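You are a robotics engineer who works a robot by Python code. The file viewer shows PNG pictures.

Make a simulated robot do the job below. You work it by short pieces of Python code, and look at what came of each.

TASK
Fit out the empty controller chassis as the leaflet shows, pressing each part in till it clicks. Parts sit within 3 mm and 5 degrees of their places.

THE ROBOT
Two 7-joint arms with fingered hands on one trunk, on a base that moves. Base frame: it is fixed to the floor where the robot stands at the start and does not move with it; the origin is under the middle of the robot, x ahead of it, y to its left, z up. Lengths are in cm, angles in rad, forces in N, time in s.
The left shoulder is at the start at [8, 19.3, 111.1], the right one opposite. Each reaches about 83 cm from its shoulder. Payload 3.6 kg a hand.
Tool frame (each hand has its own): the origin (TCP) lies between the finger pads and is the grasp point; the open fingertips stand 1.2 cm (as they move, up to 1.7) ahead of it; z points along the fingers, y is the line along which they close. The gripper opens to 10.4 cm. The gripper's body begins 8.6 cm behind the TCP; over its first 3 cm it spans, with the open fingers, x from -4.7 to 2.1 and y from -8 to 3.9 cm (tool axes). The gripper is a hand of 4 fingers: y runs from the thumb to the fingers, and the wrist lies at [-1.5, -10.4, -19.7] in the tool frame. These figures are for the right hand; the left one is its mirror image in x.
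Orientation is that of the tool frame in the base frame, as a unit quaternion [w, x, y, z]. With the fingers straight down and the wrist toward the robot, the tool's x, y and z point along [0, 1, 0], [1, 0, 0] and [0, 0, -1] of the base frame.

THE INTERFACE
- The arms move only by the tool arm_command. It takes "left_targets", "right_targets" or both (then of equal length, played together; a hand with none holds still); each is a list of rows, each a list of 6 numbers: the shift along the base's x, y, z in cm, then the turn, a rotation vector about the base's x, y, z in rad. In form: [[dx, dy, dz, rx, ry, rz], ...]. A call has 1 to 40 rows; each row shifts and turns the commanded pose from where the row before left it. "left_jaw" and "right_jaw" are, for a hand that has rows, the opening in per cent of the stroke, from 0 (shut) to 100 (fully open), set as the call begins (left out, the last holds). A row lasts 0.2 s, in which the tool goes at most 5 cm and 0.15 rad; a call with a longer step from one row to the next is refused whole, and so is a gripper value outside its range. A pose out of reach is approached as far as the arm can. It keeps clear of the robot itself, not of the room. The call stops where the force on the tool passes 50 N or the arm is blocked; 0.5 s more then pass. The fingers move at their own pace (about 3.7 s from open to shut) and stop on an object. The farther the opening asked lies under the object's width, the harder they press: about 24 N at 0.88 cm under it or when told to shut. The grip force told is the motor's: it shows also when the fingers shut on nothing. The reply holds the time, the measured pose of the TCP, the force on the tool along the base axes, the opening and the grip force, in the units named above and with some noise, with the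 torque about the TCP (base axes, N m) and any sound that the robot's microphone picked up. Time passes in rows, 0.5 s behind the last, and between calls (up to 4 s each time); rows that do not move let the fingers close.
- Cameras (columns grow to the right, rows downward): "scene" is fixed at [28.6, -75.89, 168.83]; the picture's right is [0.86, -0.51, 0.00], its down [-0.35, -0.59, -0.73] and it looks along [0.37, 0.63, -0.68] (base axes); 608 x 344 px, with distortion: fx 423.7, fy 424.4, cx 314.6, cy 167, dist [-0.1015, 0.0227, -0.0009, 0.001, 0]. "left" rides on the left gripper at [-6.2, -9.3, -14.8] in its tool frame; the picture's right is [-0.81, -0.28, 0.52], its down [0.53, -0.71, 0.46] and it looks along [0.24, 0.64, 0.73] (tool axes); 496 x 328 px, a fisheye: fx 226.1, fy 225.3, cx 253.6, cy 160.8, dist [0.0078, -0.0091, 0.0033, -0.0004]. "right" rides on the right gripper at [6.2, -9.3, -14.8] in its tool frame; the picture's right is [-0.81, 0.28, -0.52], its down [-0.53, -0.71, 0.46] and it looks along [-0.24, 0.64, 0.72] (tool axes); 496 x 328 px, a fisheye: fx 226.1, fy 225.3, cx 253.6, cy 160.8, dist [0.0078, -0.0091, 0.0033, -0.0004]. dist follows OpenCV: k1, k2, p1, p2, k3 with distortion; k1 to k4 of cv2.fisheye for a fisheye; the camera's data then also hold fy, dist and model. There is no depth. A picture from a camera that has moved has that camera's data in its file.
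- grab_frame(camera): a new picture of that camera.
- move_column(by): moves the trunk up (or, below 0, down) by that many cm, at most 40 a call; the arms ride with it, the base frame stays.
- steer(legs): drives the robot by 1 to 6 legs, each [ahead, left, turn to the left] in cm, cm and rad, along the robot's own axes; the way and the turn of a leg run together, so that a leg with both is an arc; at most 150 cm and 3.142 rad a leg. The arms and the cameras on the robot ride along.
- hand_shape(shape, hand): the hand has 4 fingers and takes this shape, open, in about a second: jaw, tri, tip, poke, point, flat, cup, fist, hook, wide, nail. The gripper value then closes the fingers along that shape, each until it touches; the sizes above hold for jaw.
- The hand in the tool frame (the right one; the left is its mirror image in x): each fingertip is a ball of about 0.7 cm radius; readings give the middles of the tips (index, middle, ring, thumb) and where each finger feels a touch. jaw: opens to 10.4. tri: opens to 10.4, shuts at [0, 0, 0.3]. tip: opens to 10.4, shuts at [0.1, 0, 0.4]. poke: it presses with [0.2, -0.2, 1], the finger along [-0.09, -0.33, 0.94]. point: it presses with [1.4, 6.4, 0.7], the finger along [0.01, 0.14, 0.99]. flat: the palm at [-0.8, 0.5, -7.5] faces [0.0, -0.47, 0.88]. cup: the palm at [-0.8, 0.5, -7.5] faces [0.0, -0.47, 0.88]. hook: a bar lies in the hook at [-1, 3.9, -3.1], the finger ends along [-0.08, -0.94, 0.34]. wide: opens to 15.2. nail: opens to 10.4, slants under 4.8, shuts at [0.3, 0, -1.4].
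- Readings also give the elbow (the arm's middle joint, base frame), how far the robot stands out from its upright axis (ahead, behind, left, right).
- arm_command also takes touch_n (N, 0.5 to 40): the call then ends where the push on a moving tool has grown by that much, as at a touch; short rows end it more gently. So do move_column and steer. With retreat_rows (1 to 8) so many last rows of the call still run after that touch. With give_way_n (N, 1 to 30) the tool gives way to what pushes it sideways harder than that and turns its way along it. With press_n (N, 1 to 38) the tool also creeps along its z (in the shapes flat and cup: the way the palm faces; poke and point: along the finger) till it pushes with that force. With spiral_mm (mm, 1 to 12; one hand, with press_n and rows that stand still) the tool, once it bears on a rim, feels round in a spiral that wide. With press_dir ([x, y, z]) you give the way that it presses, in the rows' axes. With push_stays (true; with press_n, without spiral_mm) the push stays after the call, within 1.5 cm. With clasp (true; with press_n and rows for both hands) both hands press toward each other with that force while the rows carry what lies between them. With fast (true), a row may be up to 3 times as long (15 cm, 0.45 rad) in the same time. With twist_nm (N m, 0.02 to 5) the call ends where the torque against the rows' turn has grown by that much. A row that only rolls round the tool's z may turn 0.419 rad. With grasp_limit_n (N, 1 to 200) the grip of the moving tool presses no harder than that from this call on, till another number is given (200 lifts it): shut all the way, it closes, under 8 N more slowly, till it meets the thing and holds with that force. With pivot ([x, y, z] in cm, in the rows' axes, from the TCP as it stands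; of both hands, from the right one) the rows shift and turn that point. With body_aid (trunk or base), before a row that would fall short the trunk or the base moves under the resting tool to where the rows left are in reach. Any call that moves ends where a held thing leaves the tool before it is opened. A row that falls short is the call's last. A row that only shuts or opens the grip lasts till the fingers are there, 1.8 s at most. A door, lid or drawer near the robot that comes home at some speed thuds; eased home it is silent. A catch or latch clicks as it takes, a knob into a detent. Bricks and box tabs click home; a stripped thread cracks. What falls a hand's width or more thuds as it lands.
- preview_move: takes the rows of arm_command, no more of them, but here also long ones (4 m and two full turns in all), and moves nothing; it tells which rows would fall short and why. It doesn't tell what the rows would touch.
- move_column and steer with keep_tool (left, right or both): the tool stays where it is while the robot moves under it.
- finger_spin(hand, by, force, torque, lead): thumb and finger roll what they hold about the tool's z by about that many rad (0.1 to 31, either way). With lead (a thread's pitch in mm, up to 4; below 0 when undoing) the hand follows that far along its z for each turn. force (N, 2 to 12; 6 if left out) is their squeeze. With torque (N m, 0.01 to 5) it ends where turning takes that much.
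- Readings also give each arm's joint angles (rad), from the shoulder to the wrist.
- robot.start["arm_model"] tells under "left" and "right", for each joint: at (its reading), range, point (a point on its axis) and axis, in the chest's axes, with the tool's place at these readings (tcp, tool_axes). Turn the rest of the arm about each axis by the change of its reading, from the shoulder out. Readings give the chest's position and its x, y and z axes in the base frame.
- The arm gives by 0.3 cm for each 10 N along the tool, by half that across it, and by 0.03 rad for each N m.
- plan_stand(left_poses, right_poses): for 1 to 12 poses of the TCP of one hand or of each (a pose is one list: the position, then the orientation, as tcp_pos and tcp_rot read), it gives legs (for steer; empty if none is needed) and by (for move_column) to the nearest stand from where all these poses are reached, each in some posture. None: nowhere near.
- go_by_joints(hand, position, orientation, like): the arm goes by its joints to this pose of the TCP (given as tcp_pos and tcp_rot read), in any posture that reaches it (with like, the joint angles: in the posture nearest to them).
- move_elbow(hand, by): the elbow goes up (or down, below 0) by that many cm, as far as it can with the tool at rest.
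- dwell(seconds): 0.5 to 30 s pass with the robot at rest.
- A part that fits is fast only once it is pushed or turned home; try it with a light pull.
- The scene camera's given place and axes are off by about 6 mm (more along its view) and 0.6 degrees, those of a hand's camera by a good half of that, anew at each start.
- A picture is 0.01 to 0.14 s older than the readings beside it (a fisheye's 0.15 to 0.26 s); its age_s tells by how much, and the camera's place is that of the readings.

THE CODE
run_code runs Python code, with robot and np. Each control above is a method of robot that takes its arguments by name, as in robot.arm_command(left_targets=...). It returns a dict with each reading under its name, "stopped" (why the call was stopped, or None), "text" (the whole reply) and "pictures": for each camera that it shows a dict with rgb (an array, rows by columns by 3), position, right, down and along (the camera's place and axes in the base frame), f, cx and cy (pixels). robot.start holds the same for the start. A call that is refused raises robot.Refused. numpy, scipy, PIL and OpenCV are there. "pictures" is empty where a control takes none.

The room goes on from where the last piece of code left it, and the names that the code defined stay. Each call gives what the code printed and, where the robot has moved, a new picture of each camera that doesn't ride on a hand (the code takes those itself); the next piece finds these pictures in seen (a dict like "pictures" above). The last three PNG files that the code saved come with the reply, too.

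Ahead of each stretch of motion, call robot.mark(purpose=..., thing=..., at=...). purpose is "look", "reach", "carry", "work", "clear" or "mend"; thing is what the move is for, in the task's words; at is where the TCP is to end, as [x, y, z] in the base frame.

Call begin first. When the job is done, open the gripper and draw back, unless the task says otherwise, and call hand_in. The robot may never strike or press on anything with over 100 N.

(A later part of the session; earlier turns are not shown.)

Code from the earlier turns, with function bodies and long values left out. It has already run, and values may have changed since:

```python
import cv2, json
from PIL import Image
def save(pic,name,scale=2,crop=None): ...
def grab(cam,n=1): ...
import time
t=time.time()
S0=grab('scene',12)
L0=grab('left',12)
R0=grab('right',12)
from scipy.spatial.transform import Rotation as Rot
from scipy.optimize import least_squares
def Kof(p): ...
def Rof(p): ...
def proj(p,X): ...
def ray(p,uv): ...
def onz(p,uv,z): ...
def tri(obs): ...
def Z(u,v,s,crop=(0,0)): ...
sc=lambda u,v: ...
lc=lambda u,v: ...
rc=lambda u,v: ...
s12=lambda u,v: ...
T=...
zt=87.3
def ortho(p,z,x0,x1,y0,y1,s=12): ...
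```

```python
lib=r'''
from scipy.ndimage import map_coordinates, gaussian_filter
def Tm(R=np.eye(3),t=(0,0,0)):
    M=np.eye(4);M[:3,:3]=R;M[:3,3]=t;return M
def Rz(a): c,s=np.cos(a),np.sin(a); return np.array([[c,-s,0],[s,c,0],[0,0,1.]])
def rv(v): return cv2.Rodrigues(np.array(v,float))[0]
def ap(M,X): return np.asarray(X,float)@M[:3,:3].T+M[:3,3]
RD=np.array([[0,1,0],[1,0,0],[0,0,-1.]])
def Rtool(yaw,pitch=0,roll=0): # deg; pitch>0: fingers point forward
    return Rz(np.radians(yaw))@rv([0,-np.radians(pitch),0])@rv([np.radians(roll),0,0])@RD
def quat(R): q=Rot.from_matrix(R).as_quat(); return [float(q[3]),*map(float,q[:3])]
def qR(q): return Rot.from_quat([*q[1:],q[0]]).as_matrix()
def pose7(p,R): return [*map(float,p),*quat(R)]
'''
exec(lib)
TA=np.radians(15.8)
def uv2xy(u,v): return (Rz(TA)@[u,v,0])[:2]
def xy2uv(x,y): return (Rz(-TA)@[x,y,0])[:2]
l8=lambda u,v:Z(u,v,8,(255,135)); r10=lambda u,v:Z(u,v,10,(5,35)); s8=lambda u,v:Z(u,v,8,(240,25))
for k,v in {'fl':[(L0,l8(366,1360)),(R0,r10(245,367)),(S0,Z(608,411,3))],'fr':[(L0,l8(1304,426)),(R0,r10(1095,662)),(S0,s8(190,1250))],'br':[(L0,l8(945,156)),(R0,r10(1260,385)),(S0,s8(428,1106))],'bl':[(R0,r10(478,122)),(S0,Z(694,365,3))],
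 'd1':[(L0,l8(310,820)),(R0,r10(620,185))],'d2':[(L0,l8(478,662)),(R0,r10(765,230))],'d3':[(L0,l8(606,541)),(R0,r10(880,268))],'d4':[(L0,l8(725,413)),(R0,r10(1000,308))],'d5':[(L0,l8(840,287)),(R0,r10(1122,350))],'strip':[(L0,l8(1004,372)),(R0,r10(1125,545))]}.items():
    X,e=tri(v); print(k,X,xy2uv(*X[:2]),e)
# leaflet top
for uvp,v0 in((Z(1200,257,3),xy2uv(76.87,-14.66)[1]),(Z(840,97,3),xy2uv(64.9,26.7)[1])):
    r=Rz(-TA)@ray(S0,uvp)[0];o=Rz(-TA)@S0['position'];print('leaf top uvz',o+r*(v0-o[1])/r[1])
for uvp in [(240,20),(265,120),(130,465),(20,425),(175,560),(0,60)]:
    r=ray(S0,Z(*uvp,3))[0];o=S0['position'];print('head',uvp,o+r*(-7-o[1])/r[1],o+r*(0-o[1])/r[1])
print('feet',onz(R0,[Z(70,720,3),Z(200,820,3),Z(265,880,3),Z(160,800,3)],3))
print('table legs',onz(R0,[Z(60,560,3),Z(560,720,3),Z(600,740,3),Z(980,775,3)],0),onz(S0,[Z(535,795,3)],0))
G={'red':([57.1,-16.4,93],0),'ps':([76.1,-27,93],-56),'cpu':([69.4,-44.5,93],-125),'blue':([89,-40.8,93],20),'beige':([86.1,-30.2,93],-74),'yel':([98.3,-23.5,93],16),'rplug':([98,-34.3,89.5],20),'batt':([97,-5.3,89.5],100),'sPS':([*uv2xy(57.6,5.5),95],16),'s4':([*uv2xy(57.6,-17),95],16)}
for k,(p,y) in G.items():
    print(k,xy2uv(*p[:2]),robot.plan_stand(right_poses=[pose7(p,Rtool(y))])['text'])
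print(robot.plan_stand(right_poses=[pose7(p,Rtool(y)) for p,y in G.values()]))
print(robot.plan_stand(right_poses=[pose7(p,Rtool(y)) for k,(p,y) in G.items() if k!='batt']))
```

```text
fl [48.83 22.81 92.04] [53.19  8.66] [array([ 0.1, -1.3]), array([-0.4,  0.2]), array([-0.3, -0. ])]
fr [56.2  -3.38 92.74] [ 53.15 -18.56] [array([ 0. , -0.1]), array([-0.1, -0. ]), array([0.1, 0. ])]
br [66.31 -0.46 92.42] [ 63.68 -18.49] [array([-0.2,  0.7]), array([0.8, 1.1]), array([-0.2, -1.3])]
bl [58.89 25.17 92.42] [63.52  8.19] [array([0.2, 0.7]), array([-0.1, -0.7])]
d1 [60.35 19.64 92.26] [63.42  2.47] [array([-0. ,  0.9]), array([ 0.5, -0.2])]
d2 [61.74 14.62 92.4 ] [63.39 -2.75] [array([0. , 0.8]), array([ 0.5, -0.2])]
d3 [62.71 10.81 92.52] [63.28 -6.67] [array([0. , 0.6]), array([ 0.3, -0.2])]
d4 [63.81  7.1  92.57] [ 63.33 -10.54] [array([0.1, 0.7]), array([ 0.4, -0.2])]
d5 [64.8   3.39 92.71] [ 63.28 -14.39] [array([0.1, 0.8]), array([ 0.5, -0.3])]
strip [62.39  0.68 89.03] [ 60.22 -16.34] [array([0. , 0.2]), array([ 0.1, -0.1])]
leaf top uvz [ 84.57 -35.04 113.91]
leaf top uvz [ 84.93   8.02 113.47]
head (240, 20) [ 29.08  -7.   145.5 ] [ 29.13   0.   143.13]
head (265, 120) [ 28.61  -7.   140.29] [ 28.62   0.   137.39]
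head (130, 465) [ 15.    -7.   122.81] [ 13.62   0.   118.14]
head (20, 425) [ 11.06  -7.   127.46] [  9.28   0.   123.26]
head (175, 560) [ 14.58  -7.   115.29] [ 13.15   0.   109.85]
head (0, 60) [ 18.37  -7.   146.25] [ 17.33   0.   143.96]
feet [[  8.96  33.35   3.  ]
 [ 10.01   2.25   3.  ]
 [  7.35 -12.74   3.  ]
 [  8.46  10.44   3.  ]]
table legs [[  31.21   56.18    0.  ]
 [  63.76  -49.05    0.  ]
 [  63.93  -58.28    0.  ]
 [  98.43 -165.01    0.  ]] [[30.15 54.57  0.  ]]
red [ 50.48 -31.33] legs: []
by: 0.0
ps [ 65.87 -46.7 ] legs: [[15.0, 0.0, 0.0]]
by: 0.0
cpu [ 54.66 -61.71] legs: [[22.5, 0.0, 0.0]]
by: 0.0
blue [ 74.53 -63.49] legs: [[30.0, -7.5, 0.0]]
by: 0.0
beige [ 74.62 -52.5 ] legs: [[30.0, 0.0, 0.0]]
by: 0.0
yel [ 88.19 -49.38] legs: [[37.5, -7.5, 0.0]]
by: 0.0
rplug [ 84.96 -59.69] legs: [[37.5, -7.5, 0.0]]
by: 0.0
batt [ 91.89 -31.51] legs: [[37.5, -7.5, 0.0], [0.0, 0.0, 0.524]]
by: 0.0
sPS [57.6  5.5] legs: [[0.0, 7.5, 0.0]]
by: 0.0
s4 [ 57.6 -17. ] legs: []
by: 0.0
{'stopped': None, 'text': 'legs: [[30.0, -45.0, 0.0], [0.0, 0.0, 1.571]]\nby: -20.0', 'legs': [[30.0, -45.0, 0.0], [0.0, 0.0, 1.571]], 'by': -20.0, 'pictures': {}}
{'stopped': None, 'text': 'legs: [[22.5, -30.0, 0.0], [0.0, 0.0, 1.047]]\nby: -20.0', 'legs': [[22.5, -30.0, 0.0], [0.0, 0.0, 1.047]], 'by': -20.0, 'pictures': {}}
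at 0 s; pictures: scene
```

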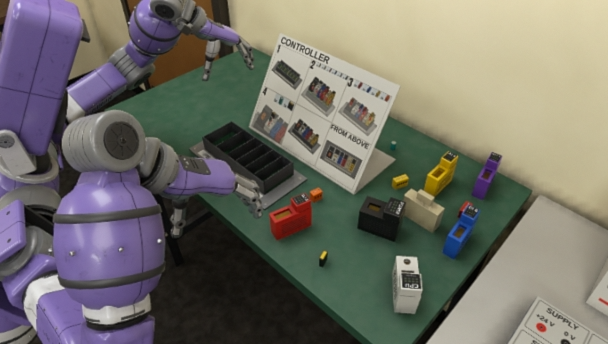

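```python
AM=robot.start['arm_model']
def fk(side,q,full=False):
    m=AM[side];M=np.eye(4);pts=[];axs=[]
    for i in range(7):
        a=np.array(m['axis'][i]);a=a/np.linalg.norm(a);p=np.array(m['point'][i])
        pts.append(ap(M,p));axs.append(M[:3,:3]@a)
        R=rv(a*(q[i]-m['at'][i]));M=M@Tm(R,p-R@p)
    T=M@Tm(np.array(m['tool_axes']).T,m['tcp'])
    return (T,np.array(pts),np.array(axs)) if full else T
def chestT(x,y,h,z=112.1,pitch=0.559,cx=6.25): return Tm(Rz(h),(x,y,0))@Tm(rv([0,pitch,0]),(cx,0,z))
def ik(side,C,p,R,q0,it=60,lim=True):
    G=np.linalg.inv(C)@Tm(R,p);q=np.array(q0,float);rg=np.array(AM[side]['range'])
    for _ in range(it):
        T,pts,axs=fk(side,q,True)
        e=np.r_[(G[:3,3]-T[:3,3])/30,cv2.Rodrigues(G[:3,:3]@T[:3,:3].T)[0].ravel()]
        if np.linalg.norm(e)<1e-3: return q,True
        J=np.r_[np.cross(axs,T[:3,3]-pts).T/30,axs.T]
        dq=J.T@np.linalg.solve(J@J.T+1e-3*np.eye(6),e)
        if lim:
            act=((q<=rg[:,0]+1e-6)&(dq<0))|((q>=rg[:,1]-1e-6)&(dq>0))
            if act.any(): J[:,act]=0;dq=J.T@np.linalg.solve(J@J.T+1e-3*np.eye(6),e)
        dq*=min(1,.4/np.abs(dq).max());q=q+dq
        if lim:q=np.clip(q,rg[:,0],rg[:,1])
    return q,False
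def swivel(side,C,p,R,q0):
    q,ok=ik(side,C,p,R,q0,lim=False)
    if not ok: return None
    rg=np.array(AM[side]['range']);out=[]
    for sg in(1,-1):
        qq=q.copy();nprev=None
        for k in range(45):
            T,pts,axs=fk(side,qq,True);J=np.r_[np.cross(axs,T[:3,3]-pts).T/30,axs.T];n=np.linalg.svd(J)[2][-1]
            if nprev is None: n=n*sg*np.sign(n[np.argmax(abs(n))])
            elif n@nprev<0:n=-n
            nprev=n
            w=(qq-rg.mean(1)+np.pi)%(2*np.pi)-np.pi+rg.mean(1)
            mg=np.minimum(w-rg[:,0],rg[:,1]-w).min()
            out.append((mg,ap(C,pts[3]),w))
            qq,_=ik(side,C,p,R,qq+.1*n,lim=False)
    return out
def chestU(u,v,hd,**k): return chestT(*uv2xy(u,v),TA+np.radians(hd),**k)
def PU(u,v,z): return np.array([*uv2xy(u,v),z])
def RU(psi,pitch=0,roll=0): return Rtool(psi+np.degrees(TA),pitch,roll)
q0=np.array(AM['right']['at'])
def report(C,TG,side='right'):
    print('shoulder',xy2uv(*ap(C,AM[side]['point'][1])[:2]))
    for k,t in TG.items():
        o=swivel(side,C,PU(*t[:3]),RU(*t[3:]),AM[side]['at'])
        if o is None: print(k,'unreach');continue
        f=[x for x in o if x[0]>0]
        b=max(o,key=lambda x:x[0])
        print(k,'elbow z',(round(min(x[1][2] for x in f)),round(max(x[1][2] for x in f))) if f else None,'best margin %.2f'%b[0],'z %.0f'%b[1][2],b[2])
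TG={'sPS':(58.3,5.5,94.5,0),'sPShi':(58.3,5.5,104,0),'s4':(58.3,-16.4,94.5,0),'s4hi':(58.3,-16.4,104,0),'sCPU90':(58.3,0,94.5,90),'ps':(65.9,-46.7,93.2,-72),'pshi':(65.9,-46.7,102,-72),'cpuL':(54.7,-61.7,93.2,-141),'cpuW':(54.7,-61.7,93.2,-51),'blue':(74.5,-63.5,93.2,4),'beige-':(74.6,-52.5,93.2,-90),'beige+':(74.6,-52.5,93.2,90),'yel':(88.2,-49.4,93.2,0),'red':(50.5,-31.3,93.2,-16)}
report(chestT(0,0,0),{'red':TG['red'],'s2':(58.3,-8.6,94.5,0)})
report(chestU(8.5,-31,30),TG)
report(chestU(10,-30,30,z=122,pitch=.3,cx=4),TG)
print(robot.preview_move(right_targets=[[20.4,15.4,-26,0,0,0]]))
```

```text
shoulder [  2.4 -20.7]
red elbow z (90, 128) best margin 0.57 z 116 [ 2.38  0.86 -1.83  1.94 -2.04  1.17 -1.93]
s2 elbow z (96, 131) best margin 0.64 z 114 [ 2.21  0.24 -1.58  1.56 -2.06  1.27 -2.01]
shoulder [ 25.01 -43.71]
sPS elbow z (99, 126) best margin 0.37 z 115 [ 2.26 -0.03 -1.66  1.19 -2.05  1.64 -1.42]
sPShi elbow z (112, 130) best margin 0.33 z 122 [ 2.5  -0.07 -1.72  1.09 -1.81  1.64 -1.52]
s4 elbow z (108, 131) best margin 0.40 z 121 [ 2.55  0.63 -1.94  2.11 -1.93  1.56 -1.14]
s4hi elbow z (116, 130) best margin 0.29 z 124 [ 2.63  0.65 -1.73  2.03 -1.77  1.72 -1.31]
sCPU90 elbow z (95, 128) best margin 0.24 z 125 [ 2.67  0.29 -2.33  1.48 -0.67  0.5   2.74]
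ps elbow z (115, 119) best margin 0.10 z 118 [ 2.82  1.22 -2.32  2.02 -1.81  1.9  -0.69]
pshi elbow z None best margin -0.06 z 121 [ 3.03  1.18 -2.3   1.96 -1.69  2.05 -0.81]
cpuL elbow z (119, 134) best margin 0.37 z 128 [ 0.6   2.17 -0.5   1.96 -1.14  1.63 -0.07]
cpuW elbow z (102, 135) best margin 0.01 z 104 [ 2.62  2.15 -1.78  2.5  -2.26  1.96 -1.61]
blue elbow z (105, 132) best margin 0.26 z 130 [ 0.44  2.31 -0.79  1.65 -0.28  0.22  2.71]
beige- elbow z (95, 129) best margin 0.33 z 100 [ 1.71 -0.06  0.92  1.49  1.6   1.67 -2.34]
beige+ elbow z (101, 125) best margin 0.55 z 113 [ 2.4   1.39 -1.86  1.07 -0.88  1.46  1.73]
yel elbow z (99, 118) best margin 0.53 z 107 [1.97 0.13 1.26 1.17 2.28 1.32 2.42]
red elbow z None best margin -0.13 z 130 [ 3.07  0.7  -2.47  2.65 -1.8   1.42 -0.61]
shoulder [ 24.75 -43.72]
sPS elbow z (104, 130) best margin 0.36 z 116 [ 1.7  -0.04 -1.55  1.15 -2.38  1.62 -1.43]
sPShi elbow z (109, 136) best margin 0.37 z 125 [ 1.99 -0.03 -1.67  1.18 -2.06  1.62 -1.41]
s4 elbow z (94, 136) best margin 0.43 z 127 [ 2.12  0.56 -2.11  2.08 -2.17  1.44 -0.98]
s4hi elbow z (118, 143) best margin 0.40 z 135 [ 2.45  0.55 -2.15  2.11 -1.88  1.38 -1.07]
sCPU90 elbow z (100, 132) best margin 0.35 z 101 [ 1.05 -0.02 -0.34  1.45 -2.52  1.61  2.63]
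ps elbow z (95, 127) best margin 0.28 z 124 [ 2.17  1.21 -2.22  1.97 -1.98  1.73 -0.58]
pshi elbow z (124, 130) best margin 0.17 z 128 [ 2.57  1.2  -2.39  2.01 -1.82  1.84 -0.67]
cpuL elbow z (119, 139) best margin 0.55 z 133 [ 0.03  2.02 -0.42  1.91 -1.27  1.43  0.02]
cpuW elbow z (100, 142) best margin 0.07 z 103 [ 2.73  2.45 -2.31  2.44 -2.75  1.88 -1.84]
blue elbow z (110, 134) best margin 0.46 z 134 [-0.03  2.1  -0.68  1.6  -0.13  0.03  2.49]
beige- elbow z (100, 132) best margin 0.36 z 104 [ 1.2  -0.03  0.88  1.43  1.83  1.65 -2.16]
beige+ elbow z (106, 128) best margin 0.74 z 120 [ 1.77  1.34 -1.76  1.   -0.76  1.27  1.54]
yel elbow z (105, 125) best margin 0.53 z 121 [ 1.93  1.16 -1.98  1.1  -1.79  0.71 -2.47]
red elbow z None best margin -0.07 z 134 [ 2.43  0.55 -2.62  2.58 -2.2   1.4  -0.3 ]
{'stopped': None, 'text': 'every row is in reach\nright fingertips at the last pose, as now bent (base frame): [[62.8, -15.7, 93.1], [62.9, -17.4, 93.0], [62.9, -19.1, 93.4], [51.1, -16.3, 93.2]]', 'every row is in reach': '', 'right fingertips at the last pose, as now bent (base frame)': [[62.8, -15.7, 93.1], [62.9, -17.4, 93.0], [62.9, -19.1, 93.4], [51.1, -16.3, 93.2]], 'pictures': {}}
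at 0 s; pictures: scene
```

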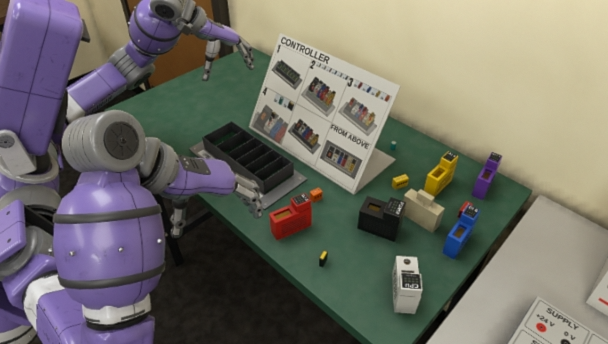

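```python
lib2=r'''
def boxE(lo,hi):
    x=(lo[0],hi[0]);y=(lo[1],hi[1]);z=(lo[2],hi[2]);E=[]
    for a in(0,1):
        for b in(0,1):
            E+=[[(x[0],y[a],z[b]),(x[1],y[a],z[b])],[(x[a],y[0],z[b]),(x[a],y[1],z[b])],[(x[a],y[b],z[0]),(x[a],y[b],z[1])]]
    return E
def rectE(x0,x1,y0,y1,z): return [[(x0,y0,z),(x1,y0,z)],[(x1,y0,z),(x1,y1,z)],[(x1,y1,z),(x0,y1,z)],[(x0,y1,z),(x0,y0,z)]]
def circE(x,y,r,z,n=12):
    r=r/np.cos(np.pi/n);return [[(x+r*np.cos(2*np.pi*k/n),y+r*np.sin(2*np.pi*k/n),z) for k in(i,i+1)] for i in range(n)]
def geom(n,P):
    L=P['L']/2;H=P['H'];HH=P['HH']
    if n in('red','blue','yel','pur','ps','cpu'):
        w=P[{'ps':'Wps','cpu':'Wcpu'}.get(n,'Wio')]/2;hx=L-P['HL']
        pr=[(-L,0),(L,0),(L,HH),(hx,HH),(hx,H),(-L,H)];E=[]
        for i in range(6):
            a,b=pr[i],pr[(i+1)%6]
            E+=[[(a[0],s,a[1]),(b[0],s,b[1])] for s in(-w,w)]+[[(a[0],-w,a[1]),(a[0],w,a[1])]]
        if n=='ps':E+=rectE(P['psx']-P['psl']/2,P['psx']+P['psl']/2,-P['psw']/2,P['psw']/2,H)
        elif n=='cpu':E+=rectE(P['ksx']-P['ksl']/2,P['ksx']+P['ksl']/2,-P['ksw']/2,P['ksw']/2,H)+circE(P['bsx'],0,P['bsr'],H)
        else:E+=rectE(P['sx']-P['sl']/2,P['sx']+P['sl']/2,-P['sw']/2,P['sw']/2,H)
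        B=[((-L,-w,0),(L,w,H)),((hx,-w,0),(L,w,HH))]
    elif n=='bei':
        w=P['Wio']/2;B=[((-L,-w,0),(L,w,P['bH'])),((-P['bl']/2,-P['bw']/2,P['bH']),(P['bl']/2,P['bw']/2,P['bh']))];E=boxE(*B[0])+boxE(*B[1])
    elif n in('rp','yp','bp','op','card'):
        l,w,h=[P[k] for k in{'op':('ol','ow','ph'),'card':('kl','kw','kh')}.get(n,('pl','pw','ph'))]
        B=[((-l/2,-w/2,0),(l/2,w/2,h))];E=boxE(*B[0])
    elif n=='bat':
        r=P['br'];E=circE(0,0,r,0)+circE(0,0,r,P['bth']);B=[((-r*.75,-r*.75,0),(r*.75,r*.75,P['bth']))]
    elif n=='ch':
        B=[((P['p0'],-P['pW'],0),(P['p1'],P['pW'],P['pz']))];E=rectE(P['p0'],P['p1'],-P['pW'],P['pW'],P['pz'])
        a,b,z=P['wa'],P['wb'],P['wz'];E+=boxE((-a,-b,P['pz']),(a,b,z));t=.25
        B+=[((-a,-b,0),(-a+t,b,z)),((a-t,-b,0),(a,b,z)),((-a,-b,0),(a,-b+t,z)),((-a,b-t,0),(a,b,z))]
        for i in range(5):B+=[((-a,P['d%d'%i]-.3,0),(a,P['d%d'%i]+.3,z))]
        for i in range(6):E+=rectE(P['g0'],P['g1'],P['s%d'%i]-P['gw']/2,P['s%d'%i]+P['gw']/2,P['gz'])
    elif n=='leaf':
        a=(P['lu0'],P['lz0']);b=(P['lu1'],P['lz1']);v0,v1=P['lv0'],P['lv1']
        E=[[(a[0],v0,a[1]),(a[0],v1,a[1])],[(b[0],v0,b[1]),(b[0],v1,b[1])]];B=[]
        for k in range(14):
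            f0,f1=k/14,(k+1)/14;B+=[((a[0]+(b[0]-a[0])*f0,v0,b[1]*f0),(a[0]+(b[0]-a[0])*f1+.3,v1,b[1]*f1))]
        E=[]
    return np.array(E,float).reshape(-1,2,3),np.array(B,float)
P={};SG={};P0={}
def setp(sg,**k):
    for a,b in k.items():P[a]=float(b);P0[a]=float(b);SG[a]=sg
NOM={}
def newpose(key,kind,T,sg):
    NOM[key]=(kind,T)
    for a,s in zip('xyzabc',sg): setp(s,**{key+'.'+a:0})
def pose(key,P,F=None):
    kind,T=NOM[key];T=T@Tm(rv([P[key+'.'+a] for a in'abc']),[P[key+'.'+a] for a in'xyz'])
    if kind=='w':return Tm(t=(0,0,P['zt']))@T
    if kind=='h':return F['tool']@T
    return pose(kind,P,F)@T
def camc(F,P):
    p=F['pic'];c=F['cam'];R=Rof(p) if 'R' not in F else F['R'];F['R']=R
    q={k:p[k] for k in('f','fy','cx','cy','dist','model','rgb')};R2=rv([P[c+'.'+a] for a in'abc'])@R
    q['position']=p['position']+R.T@[P[c+'.'+a] for a in'xyz'];q['right'],q['down'],q['along']=R2
    if F.get('off'): q['position']=q['position']+[P[F['off']+'.'+a] for a in'xyz']
    return q
def visible(o,X,BX):
    vis=np.ones(len(X),bool)
    for Ti,B in BX:
        oo=ap(Ti,o);d=ap(Ti,X)-oo;d[abs(d)<1e-9]=1e-9
        for lo,hi in B:
            t0=(lo+.02-oo)/d;t1=(hi-.02-oo)/d;a=np.minimum(t0,t1).max(1);b=np.maximum(t0,t1).min(1)
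            vis&=~((a<b)&(a<1)&(b>0))
    return vis
def samples(F,P,names=None,step=2.5,mx=14):
    c=camc(F,P);G={n:(pose(k,P,F),*geom(n,P)) for n,k in F['objs'].items()};BX=[(np.linalg.inv(T),B) for T,E,B in G.values()];out={}
    h,w=F['pic']['rgb'].shape[:2]
    for n,(T,E,B) in G.items():
        if len(E)==0 or(names and n not in names):continue
        W=ap(T,E.reshape(-1,3));uv=proj(c,W).reshape(-1,2,2);W=W.reshape(-1,2,3);ei=[];tt=[]
        for i in range(len(E)):
            l=np.linalg.norm(uv[i,0]-uv[i,1]);m=int(np.clip((l-3)/step,1,mx));mg=min(.5,1.5/max(l,1e-3));ei+=[i]*m;tt+=list(mg+(1-2*mg)*(np.arange(m)+.5)/m)
        ei=np.array(ei);tt=np.array(tt);D=W[ei,1]-W[ei,0];X=W[ei,0]+D*tt[:,None];u=proj(c,X);d=proj(c,X+D*.01)-u;d/=np.linalg.norm(d,axis=1)[:,None]+1e-12
        ok=visible(c['position'],X,BX)&(u[:,0]>4)&(u[:,0]<w-5)&(u[:,1]>4)&(u[:,1]<h-5)&((X-c['position'])@c['along']>0)
        ui=np.clip(np.round(u).astype(int),0,[w-1,h-1]);ok&=F['mask'][ui[:,1],ui[:,0]]>0
        out[n]=(ei[ok],tt[ok],u[ok],np.c_[-d[ok,1],d[ok,0]])
    return out
def match(F,P,names,rng,thr=4):
    im=F['pic']['rgbf'];M={};s=np.arange(-rng-.5,rng+.51,.25)
    SS=samples(F,P,names);DN=samples(F,P,None,1,200)
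    AU=np.concatenate([v[2] for v in DN.values()]);AN=np.concatenate([v[3] for v in DN.values()]);AI=np.concatenate([v[0]+1000*j for j,v in enumerate(DN.values())]);ix={n:j for j,n in enumerate(DN)}
    for n,(ei,tt,u,nr) in SS.items():
        if not len(ei):continue
        pts=u[:,None]+nr[:,None]*s[None,:,None];tg=np.c_[nr[:,1],-nr[:,0]][:,None]
        v=np.mean([np.stack([map_coordinates(F['spl'][k],[(pts+o*tg)[...,1],(pts+o*tg)[...,0]],order=3,prefilter=False,mode='nearest') for k in range(3)],-1) for o in(-.7,0,.7)],0)
        g=np.linalg.norm(v[:,4:]-v[:,:-4],axis=2);ss=s[2:-2];pk=(g[:,1:-1]>=g[:,:-2])&(g[:,1:-1]>g[:,2:])
        scr=g[:,1:-1]*pk*np.exp(-.5*(ss[1:-1]/(rng*.7))**2);j=scr.argmax(1)+1;r=np.arange(len(j));a,b,c=g[r,j-1],g[r,j],g[r,j+1]
        off=ss[j]+.25*np.clip(.5*(a-c)/np.minimum(a-2*b+c,-1e-6),-1,1);ok=(scr.max(1)>0)&(b>thr)
        near=((np.linalg.norm(u[:,None]-AU[None],axis=2)<(2.6 if F['cam']=='right' else 1.8))&(abs(nr@AN.T)>.9)&((ei+1000*ix[n])[:,None]!=AI[None])).any(1)
        wt=np.minimum(1,b/(10 if F['cam']=='right' else 20))*np.where(near,.3,1)
        M[n]=(ei[ok],tt[ok],(u+nr*off[:,None])[ok],nr[ok],wt[ok])
    return M
def fit(FS,free,names=None,rngs=(3,2,1.5),verb=True):
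    free=[k for k in P if SG[k]>0 and any(k==f or k.startswith(f+'.') for f in free)]
    sg=np.array([SG[k] for k in free]);m0=np.array([P0[k] for k in free])
    for rng in rngs:
        MS=[match(F,P,names,rng) for F in FS]
        def res(x,raw=False):
            Q=dict(P);Q.update(zip(free,m0+x*sg));R=[];gc={}
            for F,M in zip(FS,MS):
                if not M: R.append(np.zeros(0));continue
                Xs=[]
                for n,(ei,tt,u,nr,w) in M.items():
                    if n not in gc:gc[n]=geom(n,Q)[0]
                    E=gc[n];Xs.append(ap(pose(F['objs'][n],Q,F),E[ei,0]+(E[ei,1]-E[ei,0])*tt[:,None]))
                u,nr,w=[np.concatenate([v[i] for v in M.values()]) for i in(2,3,4)]
                R.append(((proj(camc(F,Q),np.concatenate(Xs))-u)*nr).sum(1)*w)
            if raw:return R
            r=np.concatenate(R)/.35;return np.r_[np.sign(r)*np.sqrt(np.log1p(r*r))*.6,x]
        o=least_squares(res,(np.array([P[k] for k in free])-m0)/sg,method='lm',max_nfev=8*(len(free)+1),diff_step=None);P.update(zip(free,m0+o.x*sg))
    sd=dict(zip(free,np.sqrt(np.diag(np.linalg.inv(o.jac.T@o.jac)))*sg))
    if verb:print('fit',[(len(r),round(float(np.median(abs(r))),2)) if len(r) else 0 for r in res(o.x,True)])
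    return sd
def show(F,name,scale=4,crop=None,ret=False):
    im=F['pic']['rgb'];h,w=im.shape[:2];crop=crop or(0,0,w,h);crop=(max(0,crop[0]),max(0,crop[1]),min(w,crop[2]),min(h,crop[3]))
    im=cv2.resize(np.ascontiguousarray(im[crop[1]:crop[3],crop[0]:crop[2]]),None,fx=scale,fy=scale,interpolation=cv2.INTER_CUBIC)
    im=(255*(im/255.)**.8).astype(np.uint8)
    for n,(ei,tt,u,nr) in samples(F,P,None,1.5,200).items():
        for x in (u-crop[:2]+.5)*scale-.5: cv2.circle(im,(int(round(x[0])),int(round(x[1]))),1,(0,255,255),-1)
    if ret:return im
    Image.fromarray(im).save(name)
from scipy.ndimage import spline_filter
def mkF(pic,cam,polys=(),objs=None,tool=None):
    h,w=pic['rgb'].shape[:2];m=np.ones((h,w),np.uint8)
    if cam!='scene':
        yy,xx=np.mgrid[:h,:w];m[np.hypot(xx-253.6,yy-160.8)>247]=0
    for pl in polys:cv2.fillPoly(m,[np.round(np.array(pl)/3).astype(np.int32)],0)
    return dict(pic=pic,cam=cam,mask=m,objs=dict(objs or OBJ),tool=tool,spl=[spline_filter(pic['rgbf'][...,k].astype(float)) for k in range(3)])
def desc(key,F=None):
    T=pose(key,P,F);return 'xyz %s uv %s rpy %s'%(T[:3,3],xy2uv(*T[:2,3]),Rot.from_matrix(T[:3,:3]).as_euler('xyz',degrees=True))
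'''
exec(lib2)
setp(.3,L=9.6,H=6.6,HH=9,HL=3.8,Wio=3,Wcpu=4.4,Wps=5.5,sx=-1.8,sl=4.6,sw=1.9,psx=-1.8,psl=3,psw=2.2,ksx=-.6,ksl=.9,ksw=2.6,bsx=-3.2,bsr=.75,bH=6.5,bl=4,bw=1.4,bh=8.8,pl=4,pw=1.6,ph=2.8,ol=2.6,ow=1.8,kl=2.2,kw=.7,kh=3,br=.65,bth=2.5)
setp(.5,zt=87.4,p0=-8.7,p1=7,pW=17.1,pz=.6,wa=5.25,wb=13.5,wz=5.1,g0=-.1,g1=3.9,gw=.8,gz=1.4,s0=10.5,s1=5,s2=.4,s3=-3.5,s4=-7.4,s5=-11.3)
setp(0,d0=7.55,d1=2.35,d2=-1.55,d3=-5.45,d4=-9.3,lu0=69.9,lz0=0,lu1=84.7,lz1=26.3,lv0=-35.2,lv1=8)
for c,s,r in(('scene',.7,.0105),('left',.3,.006),('right',.3,.006)):
    setp(s,**{c+'.'+a:0 for a in'xyz'});setp(r,**{c+'.'+a:0 for a in'abc'})
OBJ={}
for n,(x,y,a) in dict(red=(57.1,-16.45,-.7),ps=(76.1,-26.95,-55.5),cpu=(69.4,-44.5,-124.5),blue=(88.9,-40.8,20),bei=(86.2,-30.15,-74),yel=(98.2,-23.6,16),pur=(108.4,-30.6,25),rp=(98.1,-34.2,22),yp=(89.2,-18.5,-5),op=(67.4,-10.9,0),card=(58.9,-28.75,35),bat=(97,-5.3,0),ch=(*uv2xy(58.35,-5.1),15.8),leaf=(0,0,15.8)).items():
    newpose(n,'w',Tm(Rz(np.radians(a)),(x,y,0)),(1,1,0,0,0,0 if n=='bat' else .2));OBJ[n]=n
MR_open=[(1488,370),(1330,380),(1270,430),(1150,375),(960,300),(900,330),(760,435),(760,480),(815,505),(830,510),(785,620),(755,700),(680,735),(640,820),(690,850),(790,810),(900,730),(1000,640),(1140,800),(1230,984),(1488,984)]
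ML_open=[(0,320),(150,340),(230,380),(540,280),(610,310),(760,430),(750,470),(690,510),(730,630),(840,750),(870,830),(830,855),(720,790),(490,620),(440,730),(350,790),(290,984),(0,984)]
FS0=mkF(S0,'scene',[[(520,455),(690,475),(790,545),(800,660),(740,660),(690,600),(520,720)]]);FL0=mkF(L0,'left',[ML_open]);FR0=mkF(R0,'right',[MR_open])
FR=[FS0,FL0,FR0]
DIM=['L','H','HH','HL','Wio','Wcpu','Wps','sx','sl','sw','psx','psl','psw','ksx','ksl','ksw','bsx','bsr','bH','bl','bw','bh','pl','pw','ph','ol','ow','kl','kw','kh','br','bth']
CHD=['zt','p0','p1','pW','pz','wa','wb','wz','g0','g1','gw','gz']+['s%d'%i for i in range(6)]
CAM=['scene','left','right']
t=time.time()
fit(FR,CAM+['zt'],rngs=(4,3))
fit(FR,CAM+['zt']+[n for n in OBJ if n!='leaf'],rngs=(3,))
sd=fit(FR,CAM+DIM+CHD+[n for n in OBJ if n!='leaf'],rngs=(3,2,1.5))
print(time.time()-t)
def pr(keys): print(', '.join('%s %.3f±%.3f'%(k,P[k],sd.get(k,0)) for k in P if any(k==f or k.startswith(f+'.') for f in keys) and SG[k]>0))
pr(DIM);pr(CHD);pr(CAM)
for n in OBJ:print(n,desc(n))
show(FS0,'s.png',5,(180,110,520,320));show(FL0,'l.png',5,(250,0,496,328));show(FR0,'r.png',6,(5,35,300,190))
```

```text
fit [(722, 0.36), (650, 0.39), (512, 0.35)]
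fit [(722, 0.28), (656, 0.23), (515, 0.31)]
fit [(702, 0.15), (665, 0.1), (478, 0.23)]
19.406602382659912
L 9.486±0.047, H 6.473±0.041, HH 8.596±0.051, HL 3.768±0.034, Wio 3.250±0.027, Wcpu 4.476±0.049, Wps 5.378±0.054, sx -1.954±0.047, sl 4.100±0.082, sw 1.802±0.046, psx -2.007±0.097, psl 2.945±0.167, psw 2.031±0.121, ksx -0.718±0.152, ksl 0.959±0.271, ksw 2.611±0.151, bsx -3.450±0.108, bsr 0.696±0.051, bH 6.374±0.054, bl 3.958±0.132, bw 1.386±0.092, bh 8.775±0.071, pl 3.997±0.131, pw 1.727±0.098, ph 2.696±0.065, ol 2.623±0.127, ow 1.767±0.079, kl 2.318±0.130, kw 0.869±0.079, kh 2.845±0.089, br 0.644±0.069, bth 2.506±0.213
zt 87.827±0.260, p0 -8.354±0.053, p1 7.251±0.115, pW 17.059±0.080, pz 0.376±0.062, wa 5.222±0.032, wb 13.074±0.065, wz 5.337±0.067, g0 -0.367±0.059, g1 4.210±0.070, gw 0.846±0.024, gz 1.592±0.121, s0 10.117±0.064, s1 4.600±0.041, s2 0.189±0.035, s3 -3.633±0.040, s4 -7.437±0.051, s5 -11.256±0.067
scene.x 0.215±0.313, scene.y 1.112±0.291, scene.z 0.033±0.359, scene.a -0.015±0.002, scene.b 0.001±0.003, scene.c 0.012±0.002, left.x 0.054±0.208, left.y 0.129±0.196, left.z 0.339±0.194, left.a -0.004±0.002, left.b -0.008±0.003, left.c 0.002±0.003, right.x 0.286±0.197, right.y 0.109±0.206, right.z -0.322±0.201, right.a 0.001±0.003, right.b -0.003±0.002, right.c -0.002±0.003
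red xyz [ 57.13 -16.59  87.83] uv [ 50.45 -31.52] rpy [0.   0.   0.32]
ps xyz [ 76.04 -26.95  87.83] uv [ 65.82 -46.63] rpy [  0.     0.   -55.23]
cpu xyz [ 69.76 -44.28  87.83] uv [ 55.07 -61.6 ] rpy [   0.      0.   -125.23]
blue xyz [ 89.19 -40.35  87.83] uv [ 74.84 -63.11] rpy [ 0.    0.   20.83]
bei xyz [ 86.44 -29.91  87.83] uv [ 75.03 -52.31] rpy [  0.     0.   -73.64]
yel xyz [ 98.29 -23.29  87.83] uv [ 88.24 -49.17] rpy [ 0.    0.   16.69]
pur xyz [109.04 -29.96  87.83] uv [ 96.76 -58.52] rpy [ 0.    0.   23.22]
rp xyz [ 97.37 -34.21  87.83] uv [ 84.38 -59.43] rpy [ 0.    0.   21.32]
yp xyz [ 89.56 -17.83  87.83] uv [ 81.32 -41.54] rpy [ 0.    0.   -4.99]
op xyz [ 67.44 -10.9   87.83] uv [ 61.93 -28.85] rpy [0.   0.   4.26]
card xyz [ 58.81 -28.96  87.83] uv [ 48.7  -43.88] rpy [ 0.    0.   32.39]
bat xyz [97.46 -4.62 87.83] uv [ 92.52 -30.98] rpy [0. 0. 0.]
ch xyz [57.36 10.77 87.83] uv [58.12 -5.25] rpy [ 0.    0.   16.13]
leaf xyz [ 0.    0.   87.83] uv [0. 0.] rpy [ 0.   0.  15.8]
at 0 s; pictures: s.png, l.png, r.png
```

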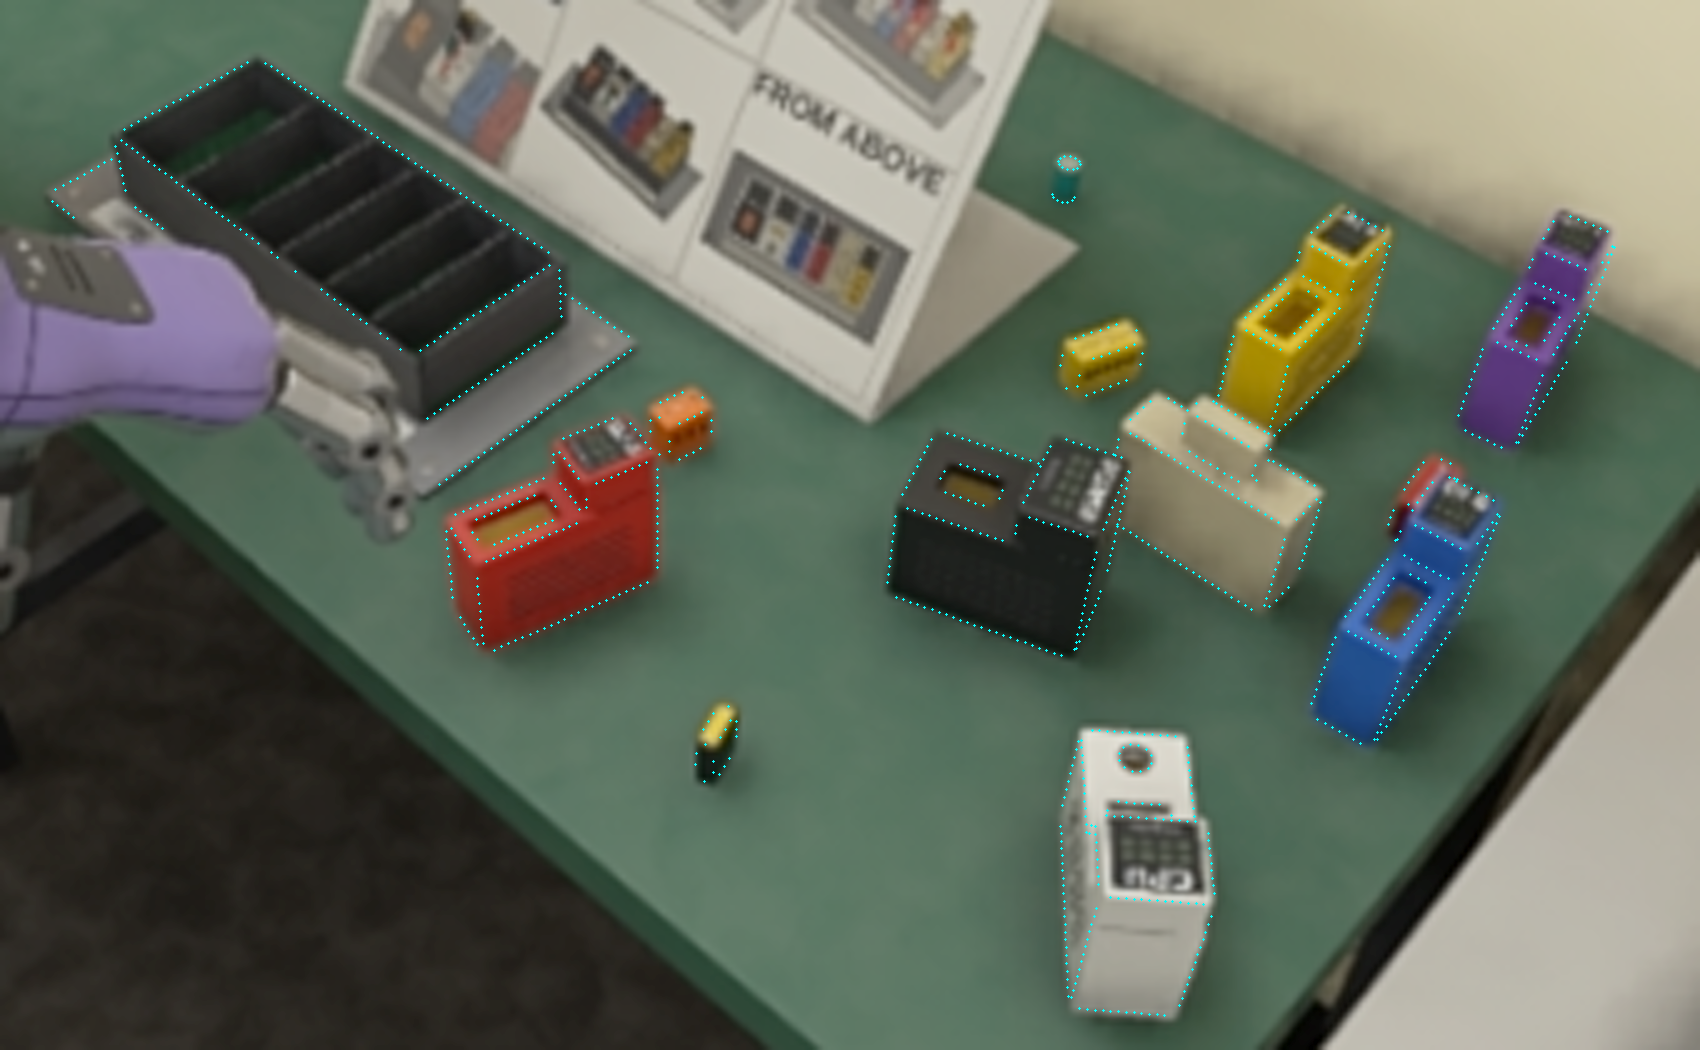

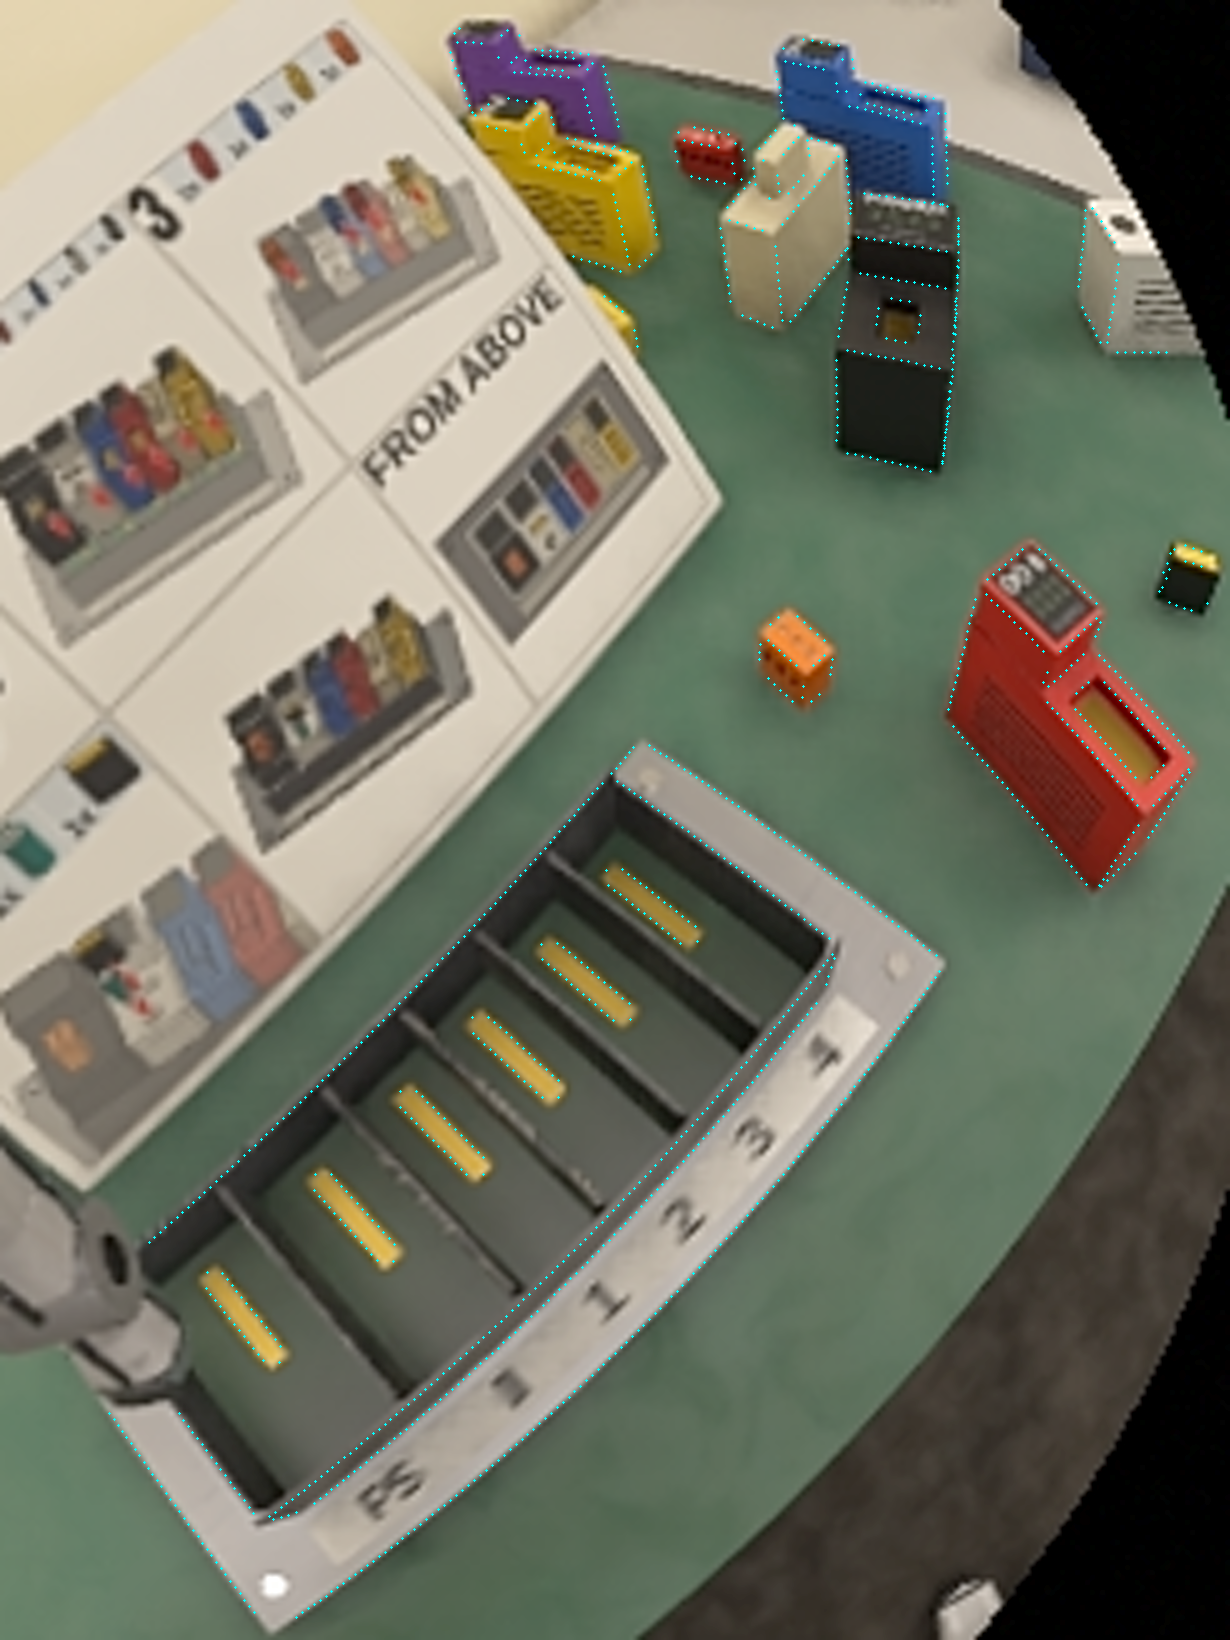

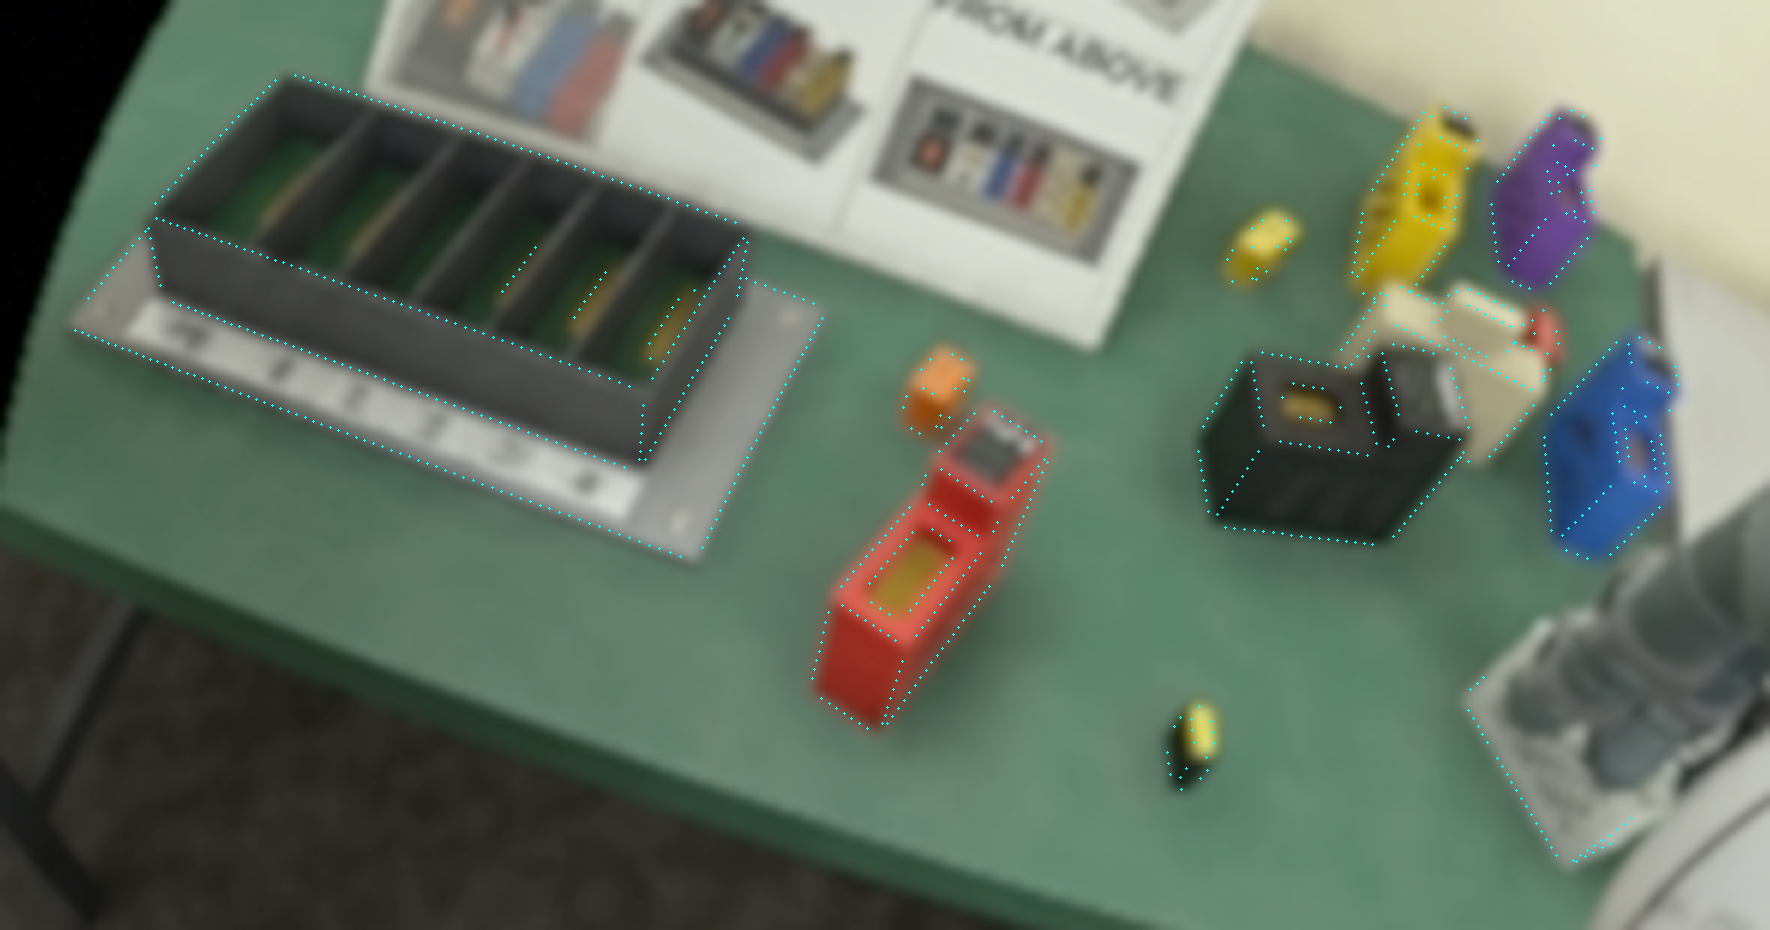

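```python
lib2=lib2.replace("""        pr=[(-L,0),(L,0),(L,HH),(hx,HH),(hx,H),(-L,H)];E=[]
        for i in range(6):
            a,b=pr[i],pr[(i+1)%6]
            E+=[[(a[0],s,a[1]),(b[0],s,b[1])] for s in(-w,w)]+[[(a[0],-w,a[1]),(a[0],w,a[1])]]
""","""        w2=w-P['hi'];L2=L-P['hb'];E=rectE(-L,L,-w,w,0)+rectE(hx,L2,-w2,w2,HH)+[[(-L,-w,H),(-L,w,H)],[(hx,-w2,H),(hx,w2,H)]]
        for s in(-1,1):E+=[[(-L,s*w,0),(-L,s*w,H)],[(L,s*w,0),(L,s*w,H)],[(-L,s*w,H),(hx,s*w,H)],[(hx,s*w2,H),(hx,s*w2,HH)],[(L2,s*w2,H),(L2,s*w2,HH)]]
""").replace("((hx,-w,0),(L,w,HH))","((hx,-w2,0),(L2,w2,HH))").replace("E+=boxE((-a,-b,P['pz']),(a,b,z));t=.25","E+=rectE(-a,a,-b,b,P['pz'])+rectE(-a-P['fa'],a+P['fa'],-b-P['fb'],b+P['fb'],z)+[[(s*a,r*b,P['pz']),(s*a,r*b,z-1)] for s in(-1,1) for r in(-1,1)];t=.25")
lib2=lib2.replace("g=np.linalg.norm(v[:,4:]-v[:,:-4],axis=2)","v=v*(np.maximum(v.mean((1,2),keepdims=True),1)/255)**(1/GAM-1)/GAM;g=np.linalg.norm(v[:,4:]-v[:,:-4],axis=2)").replace("spline_filter(pic['rgbf'][...,k].astype(float))","spline_filter(255*(pic['rgbf'][...,k].astype(float)/255)**GAM)")
exec(lib2)
setp(.15,hi=.1,hb=.05,fa=.1,fb=.1);DIM+=['hi','hb'];CHD+=['fa','fb']
for k in DIM+CHD: P0[k]=P[k]
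P0['zt']=87.6
ALLO=[n for n in OBJ if n!='leaf']
for GAM in(1,2.2):
    for F in FR: F['spl']=mkF(F['pic'],F['cam'])['spl']
    sd=fit(FR,CAM+DIM+CHD+ALLO,rngs=(2,1.5,1.5));pr(DIM);pr(CHD);pr(CAM);print(desc('red'),desc('ch'))
lib3=r'''
from scipy.interpolate import PchipInterpolator
LOG=[]
def brief(r,side='right'):
    LOG.append(r);global LAST;LAST=r
    print('t',r.get('time_s'),'stopped:',r['stopped'],'| pos',r[side+'_tcp_pos'],'F',r[side+'_force'],'Tq',r[side+'_torque'],'open',r[side+'_opening'],'grip',r[side+'_gripper_force'],'elbow',r[side+'_elbow'],'q',r[side+'_joint angles'])
    known=set(robot.start.keys())
    for l in r['text'].split('\n'):
        if l.split(':')[0] not in known: print('   >',l)
    return r
MNT={}
for s,p0 in(('left',L0),('right',R0)):
    Rc=Rof(p0)@RD  # camera axes in tool frame
    MNT[s]=Tm(Rc.T,[-6.2 if s=='left' else 6.2,-9.3,-14.75])
def toolof(pic,s): return Tm(Rof(pic).T,pic['position'])@np.linalg.inv(MNT[s])
def cur(s): return toolof(robot.grab_frame(camera=s)['pictures'][s],s)
def mkpath(T0,wps,v=3.6,w=.125,n=None,blend=3.):
    """wps: list of (p,R); rounded polyline, eased ends -> list of poses"""
    Ps=[T0[:3,3]]+[np.array(p,float) for p,R in wps];Rs=[T0[:3,:3]]
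    for p,R in wps:Rs.append(Rs[-1] if R is None else R)
    X=[Ps[0]];Q=[Rs[0]]
    for i in range(len(wps)):
        d=cv2.Rodrigues(Rs[i+1]@Rs[i].T)[0].ravel();m=max(2,int(max(np.linalg.norm(Ps[i+1]-Ps[i]),np.linalg.norm(d)*v/w)/.1))
        for k in range(1,m+1):X.append(Ps[i]+(Ps[i+1]-Ps[i])*k/m);Q.append(rv(d*k/m)@Rs[i])
    X=np.array(X);Q=np.array(Q);N=len(X);h=int(blend/.1);X2=X.copy();Q2=Q.copy()
    for i in range(N):
        k=min(h,i,N-1-i);X2[i]=X[i-k:i+k+1].mean(0);Q2[i]=Q[i-k:i+k+1].mean(0)
    if n is None:n=int(np.ceil(N*.1/v+1.6))
    sp=np.minimum(1,np.minimum(np.arange(n)+1,n-np.arange(n))/2.5);s=np.cumsum(sp)/sp.sum()*(N-1);out=[]
    for x in s:
        i=min(int(x),N-2);f=x-i;U,_,V=np.linalg.svd(Q2[i]*(1-f)+Q2[i+1]*f);out.append(Tm(U@V,X2[i]*(1-f)+X2[i+1]*f))
    return out
def rows(T0,Ts):
    out=[]
    for T in Ts: out.append([*map(float,T[:3,3]-T0[:3,3]),*map(float,Rot.from_matrix(T[:3,:3]@T0[:3,:3].T).as_rotvec())]);T0=T
    return out
def plan(s,wps,**k):
    T0=cur(s);return rows(T0,mkpath(T0,wps,**k))
'''
exec(lib3)
print(cur('right'),cur('left'))
robot.mark(purpose='reach',thing='red DO module',at=[57.1,-16.4,93.5])
r=brief(robot.hand_shape(shape='tri',hand='right'));print(r['right_fingertips'])
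rr=plan('right',[([57.1,-16.4,104],Rtool(0.3)),([57.1,-16.4,100],None)],n=13);ll=plan('left',[([41,39,102],Rtool(-60))],n=13)
print(np.array(rr),np.array(ll))
print(robot.preview_move(left_targets=ll,right_targets=rr)['text'])
save(grab('right'),'r.png',3)
```

```text
Traceback (most recent call last):
  File "code8", line 12, in <module>
    for k in DIM+CHD: P0[k]=P[k]
                            ~^^^
KeyError: 'L'
at 0 s; pictures: none, as the robot has not moved
```

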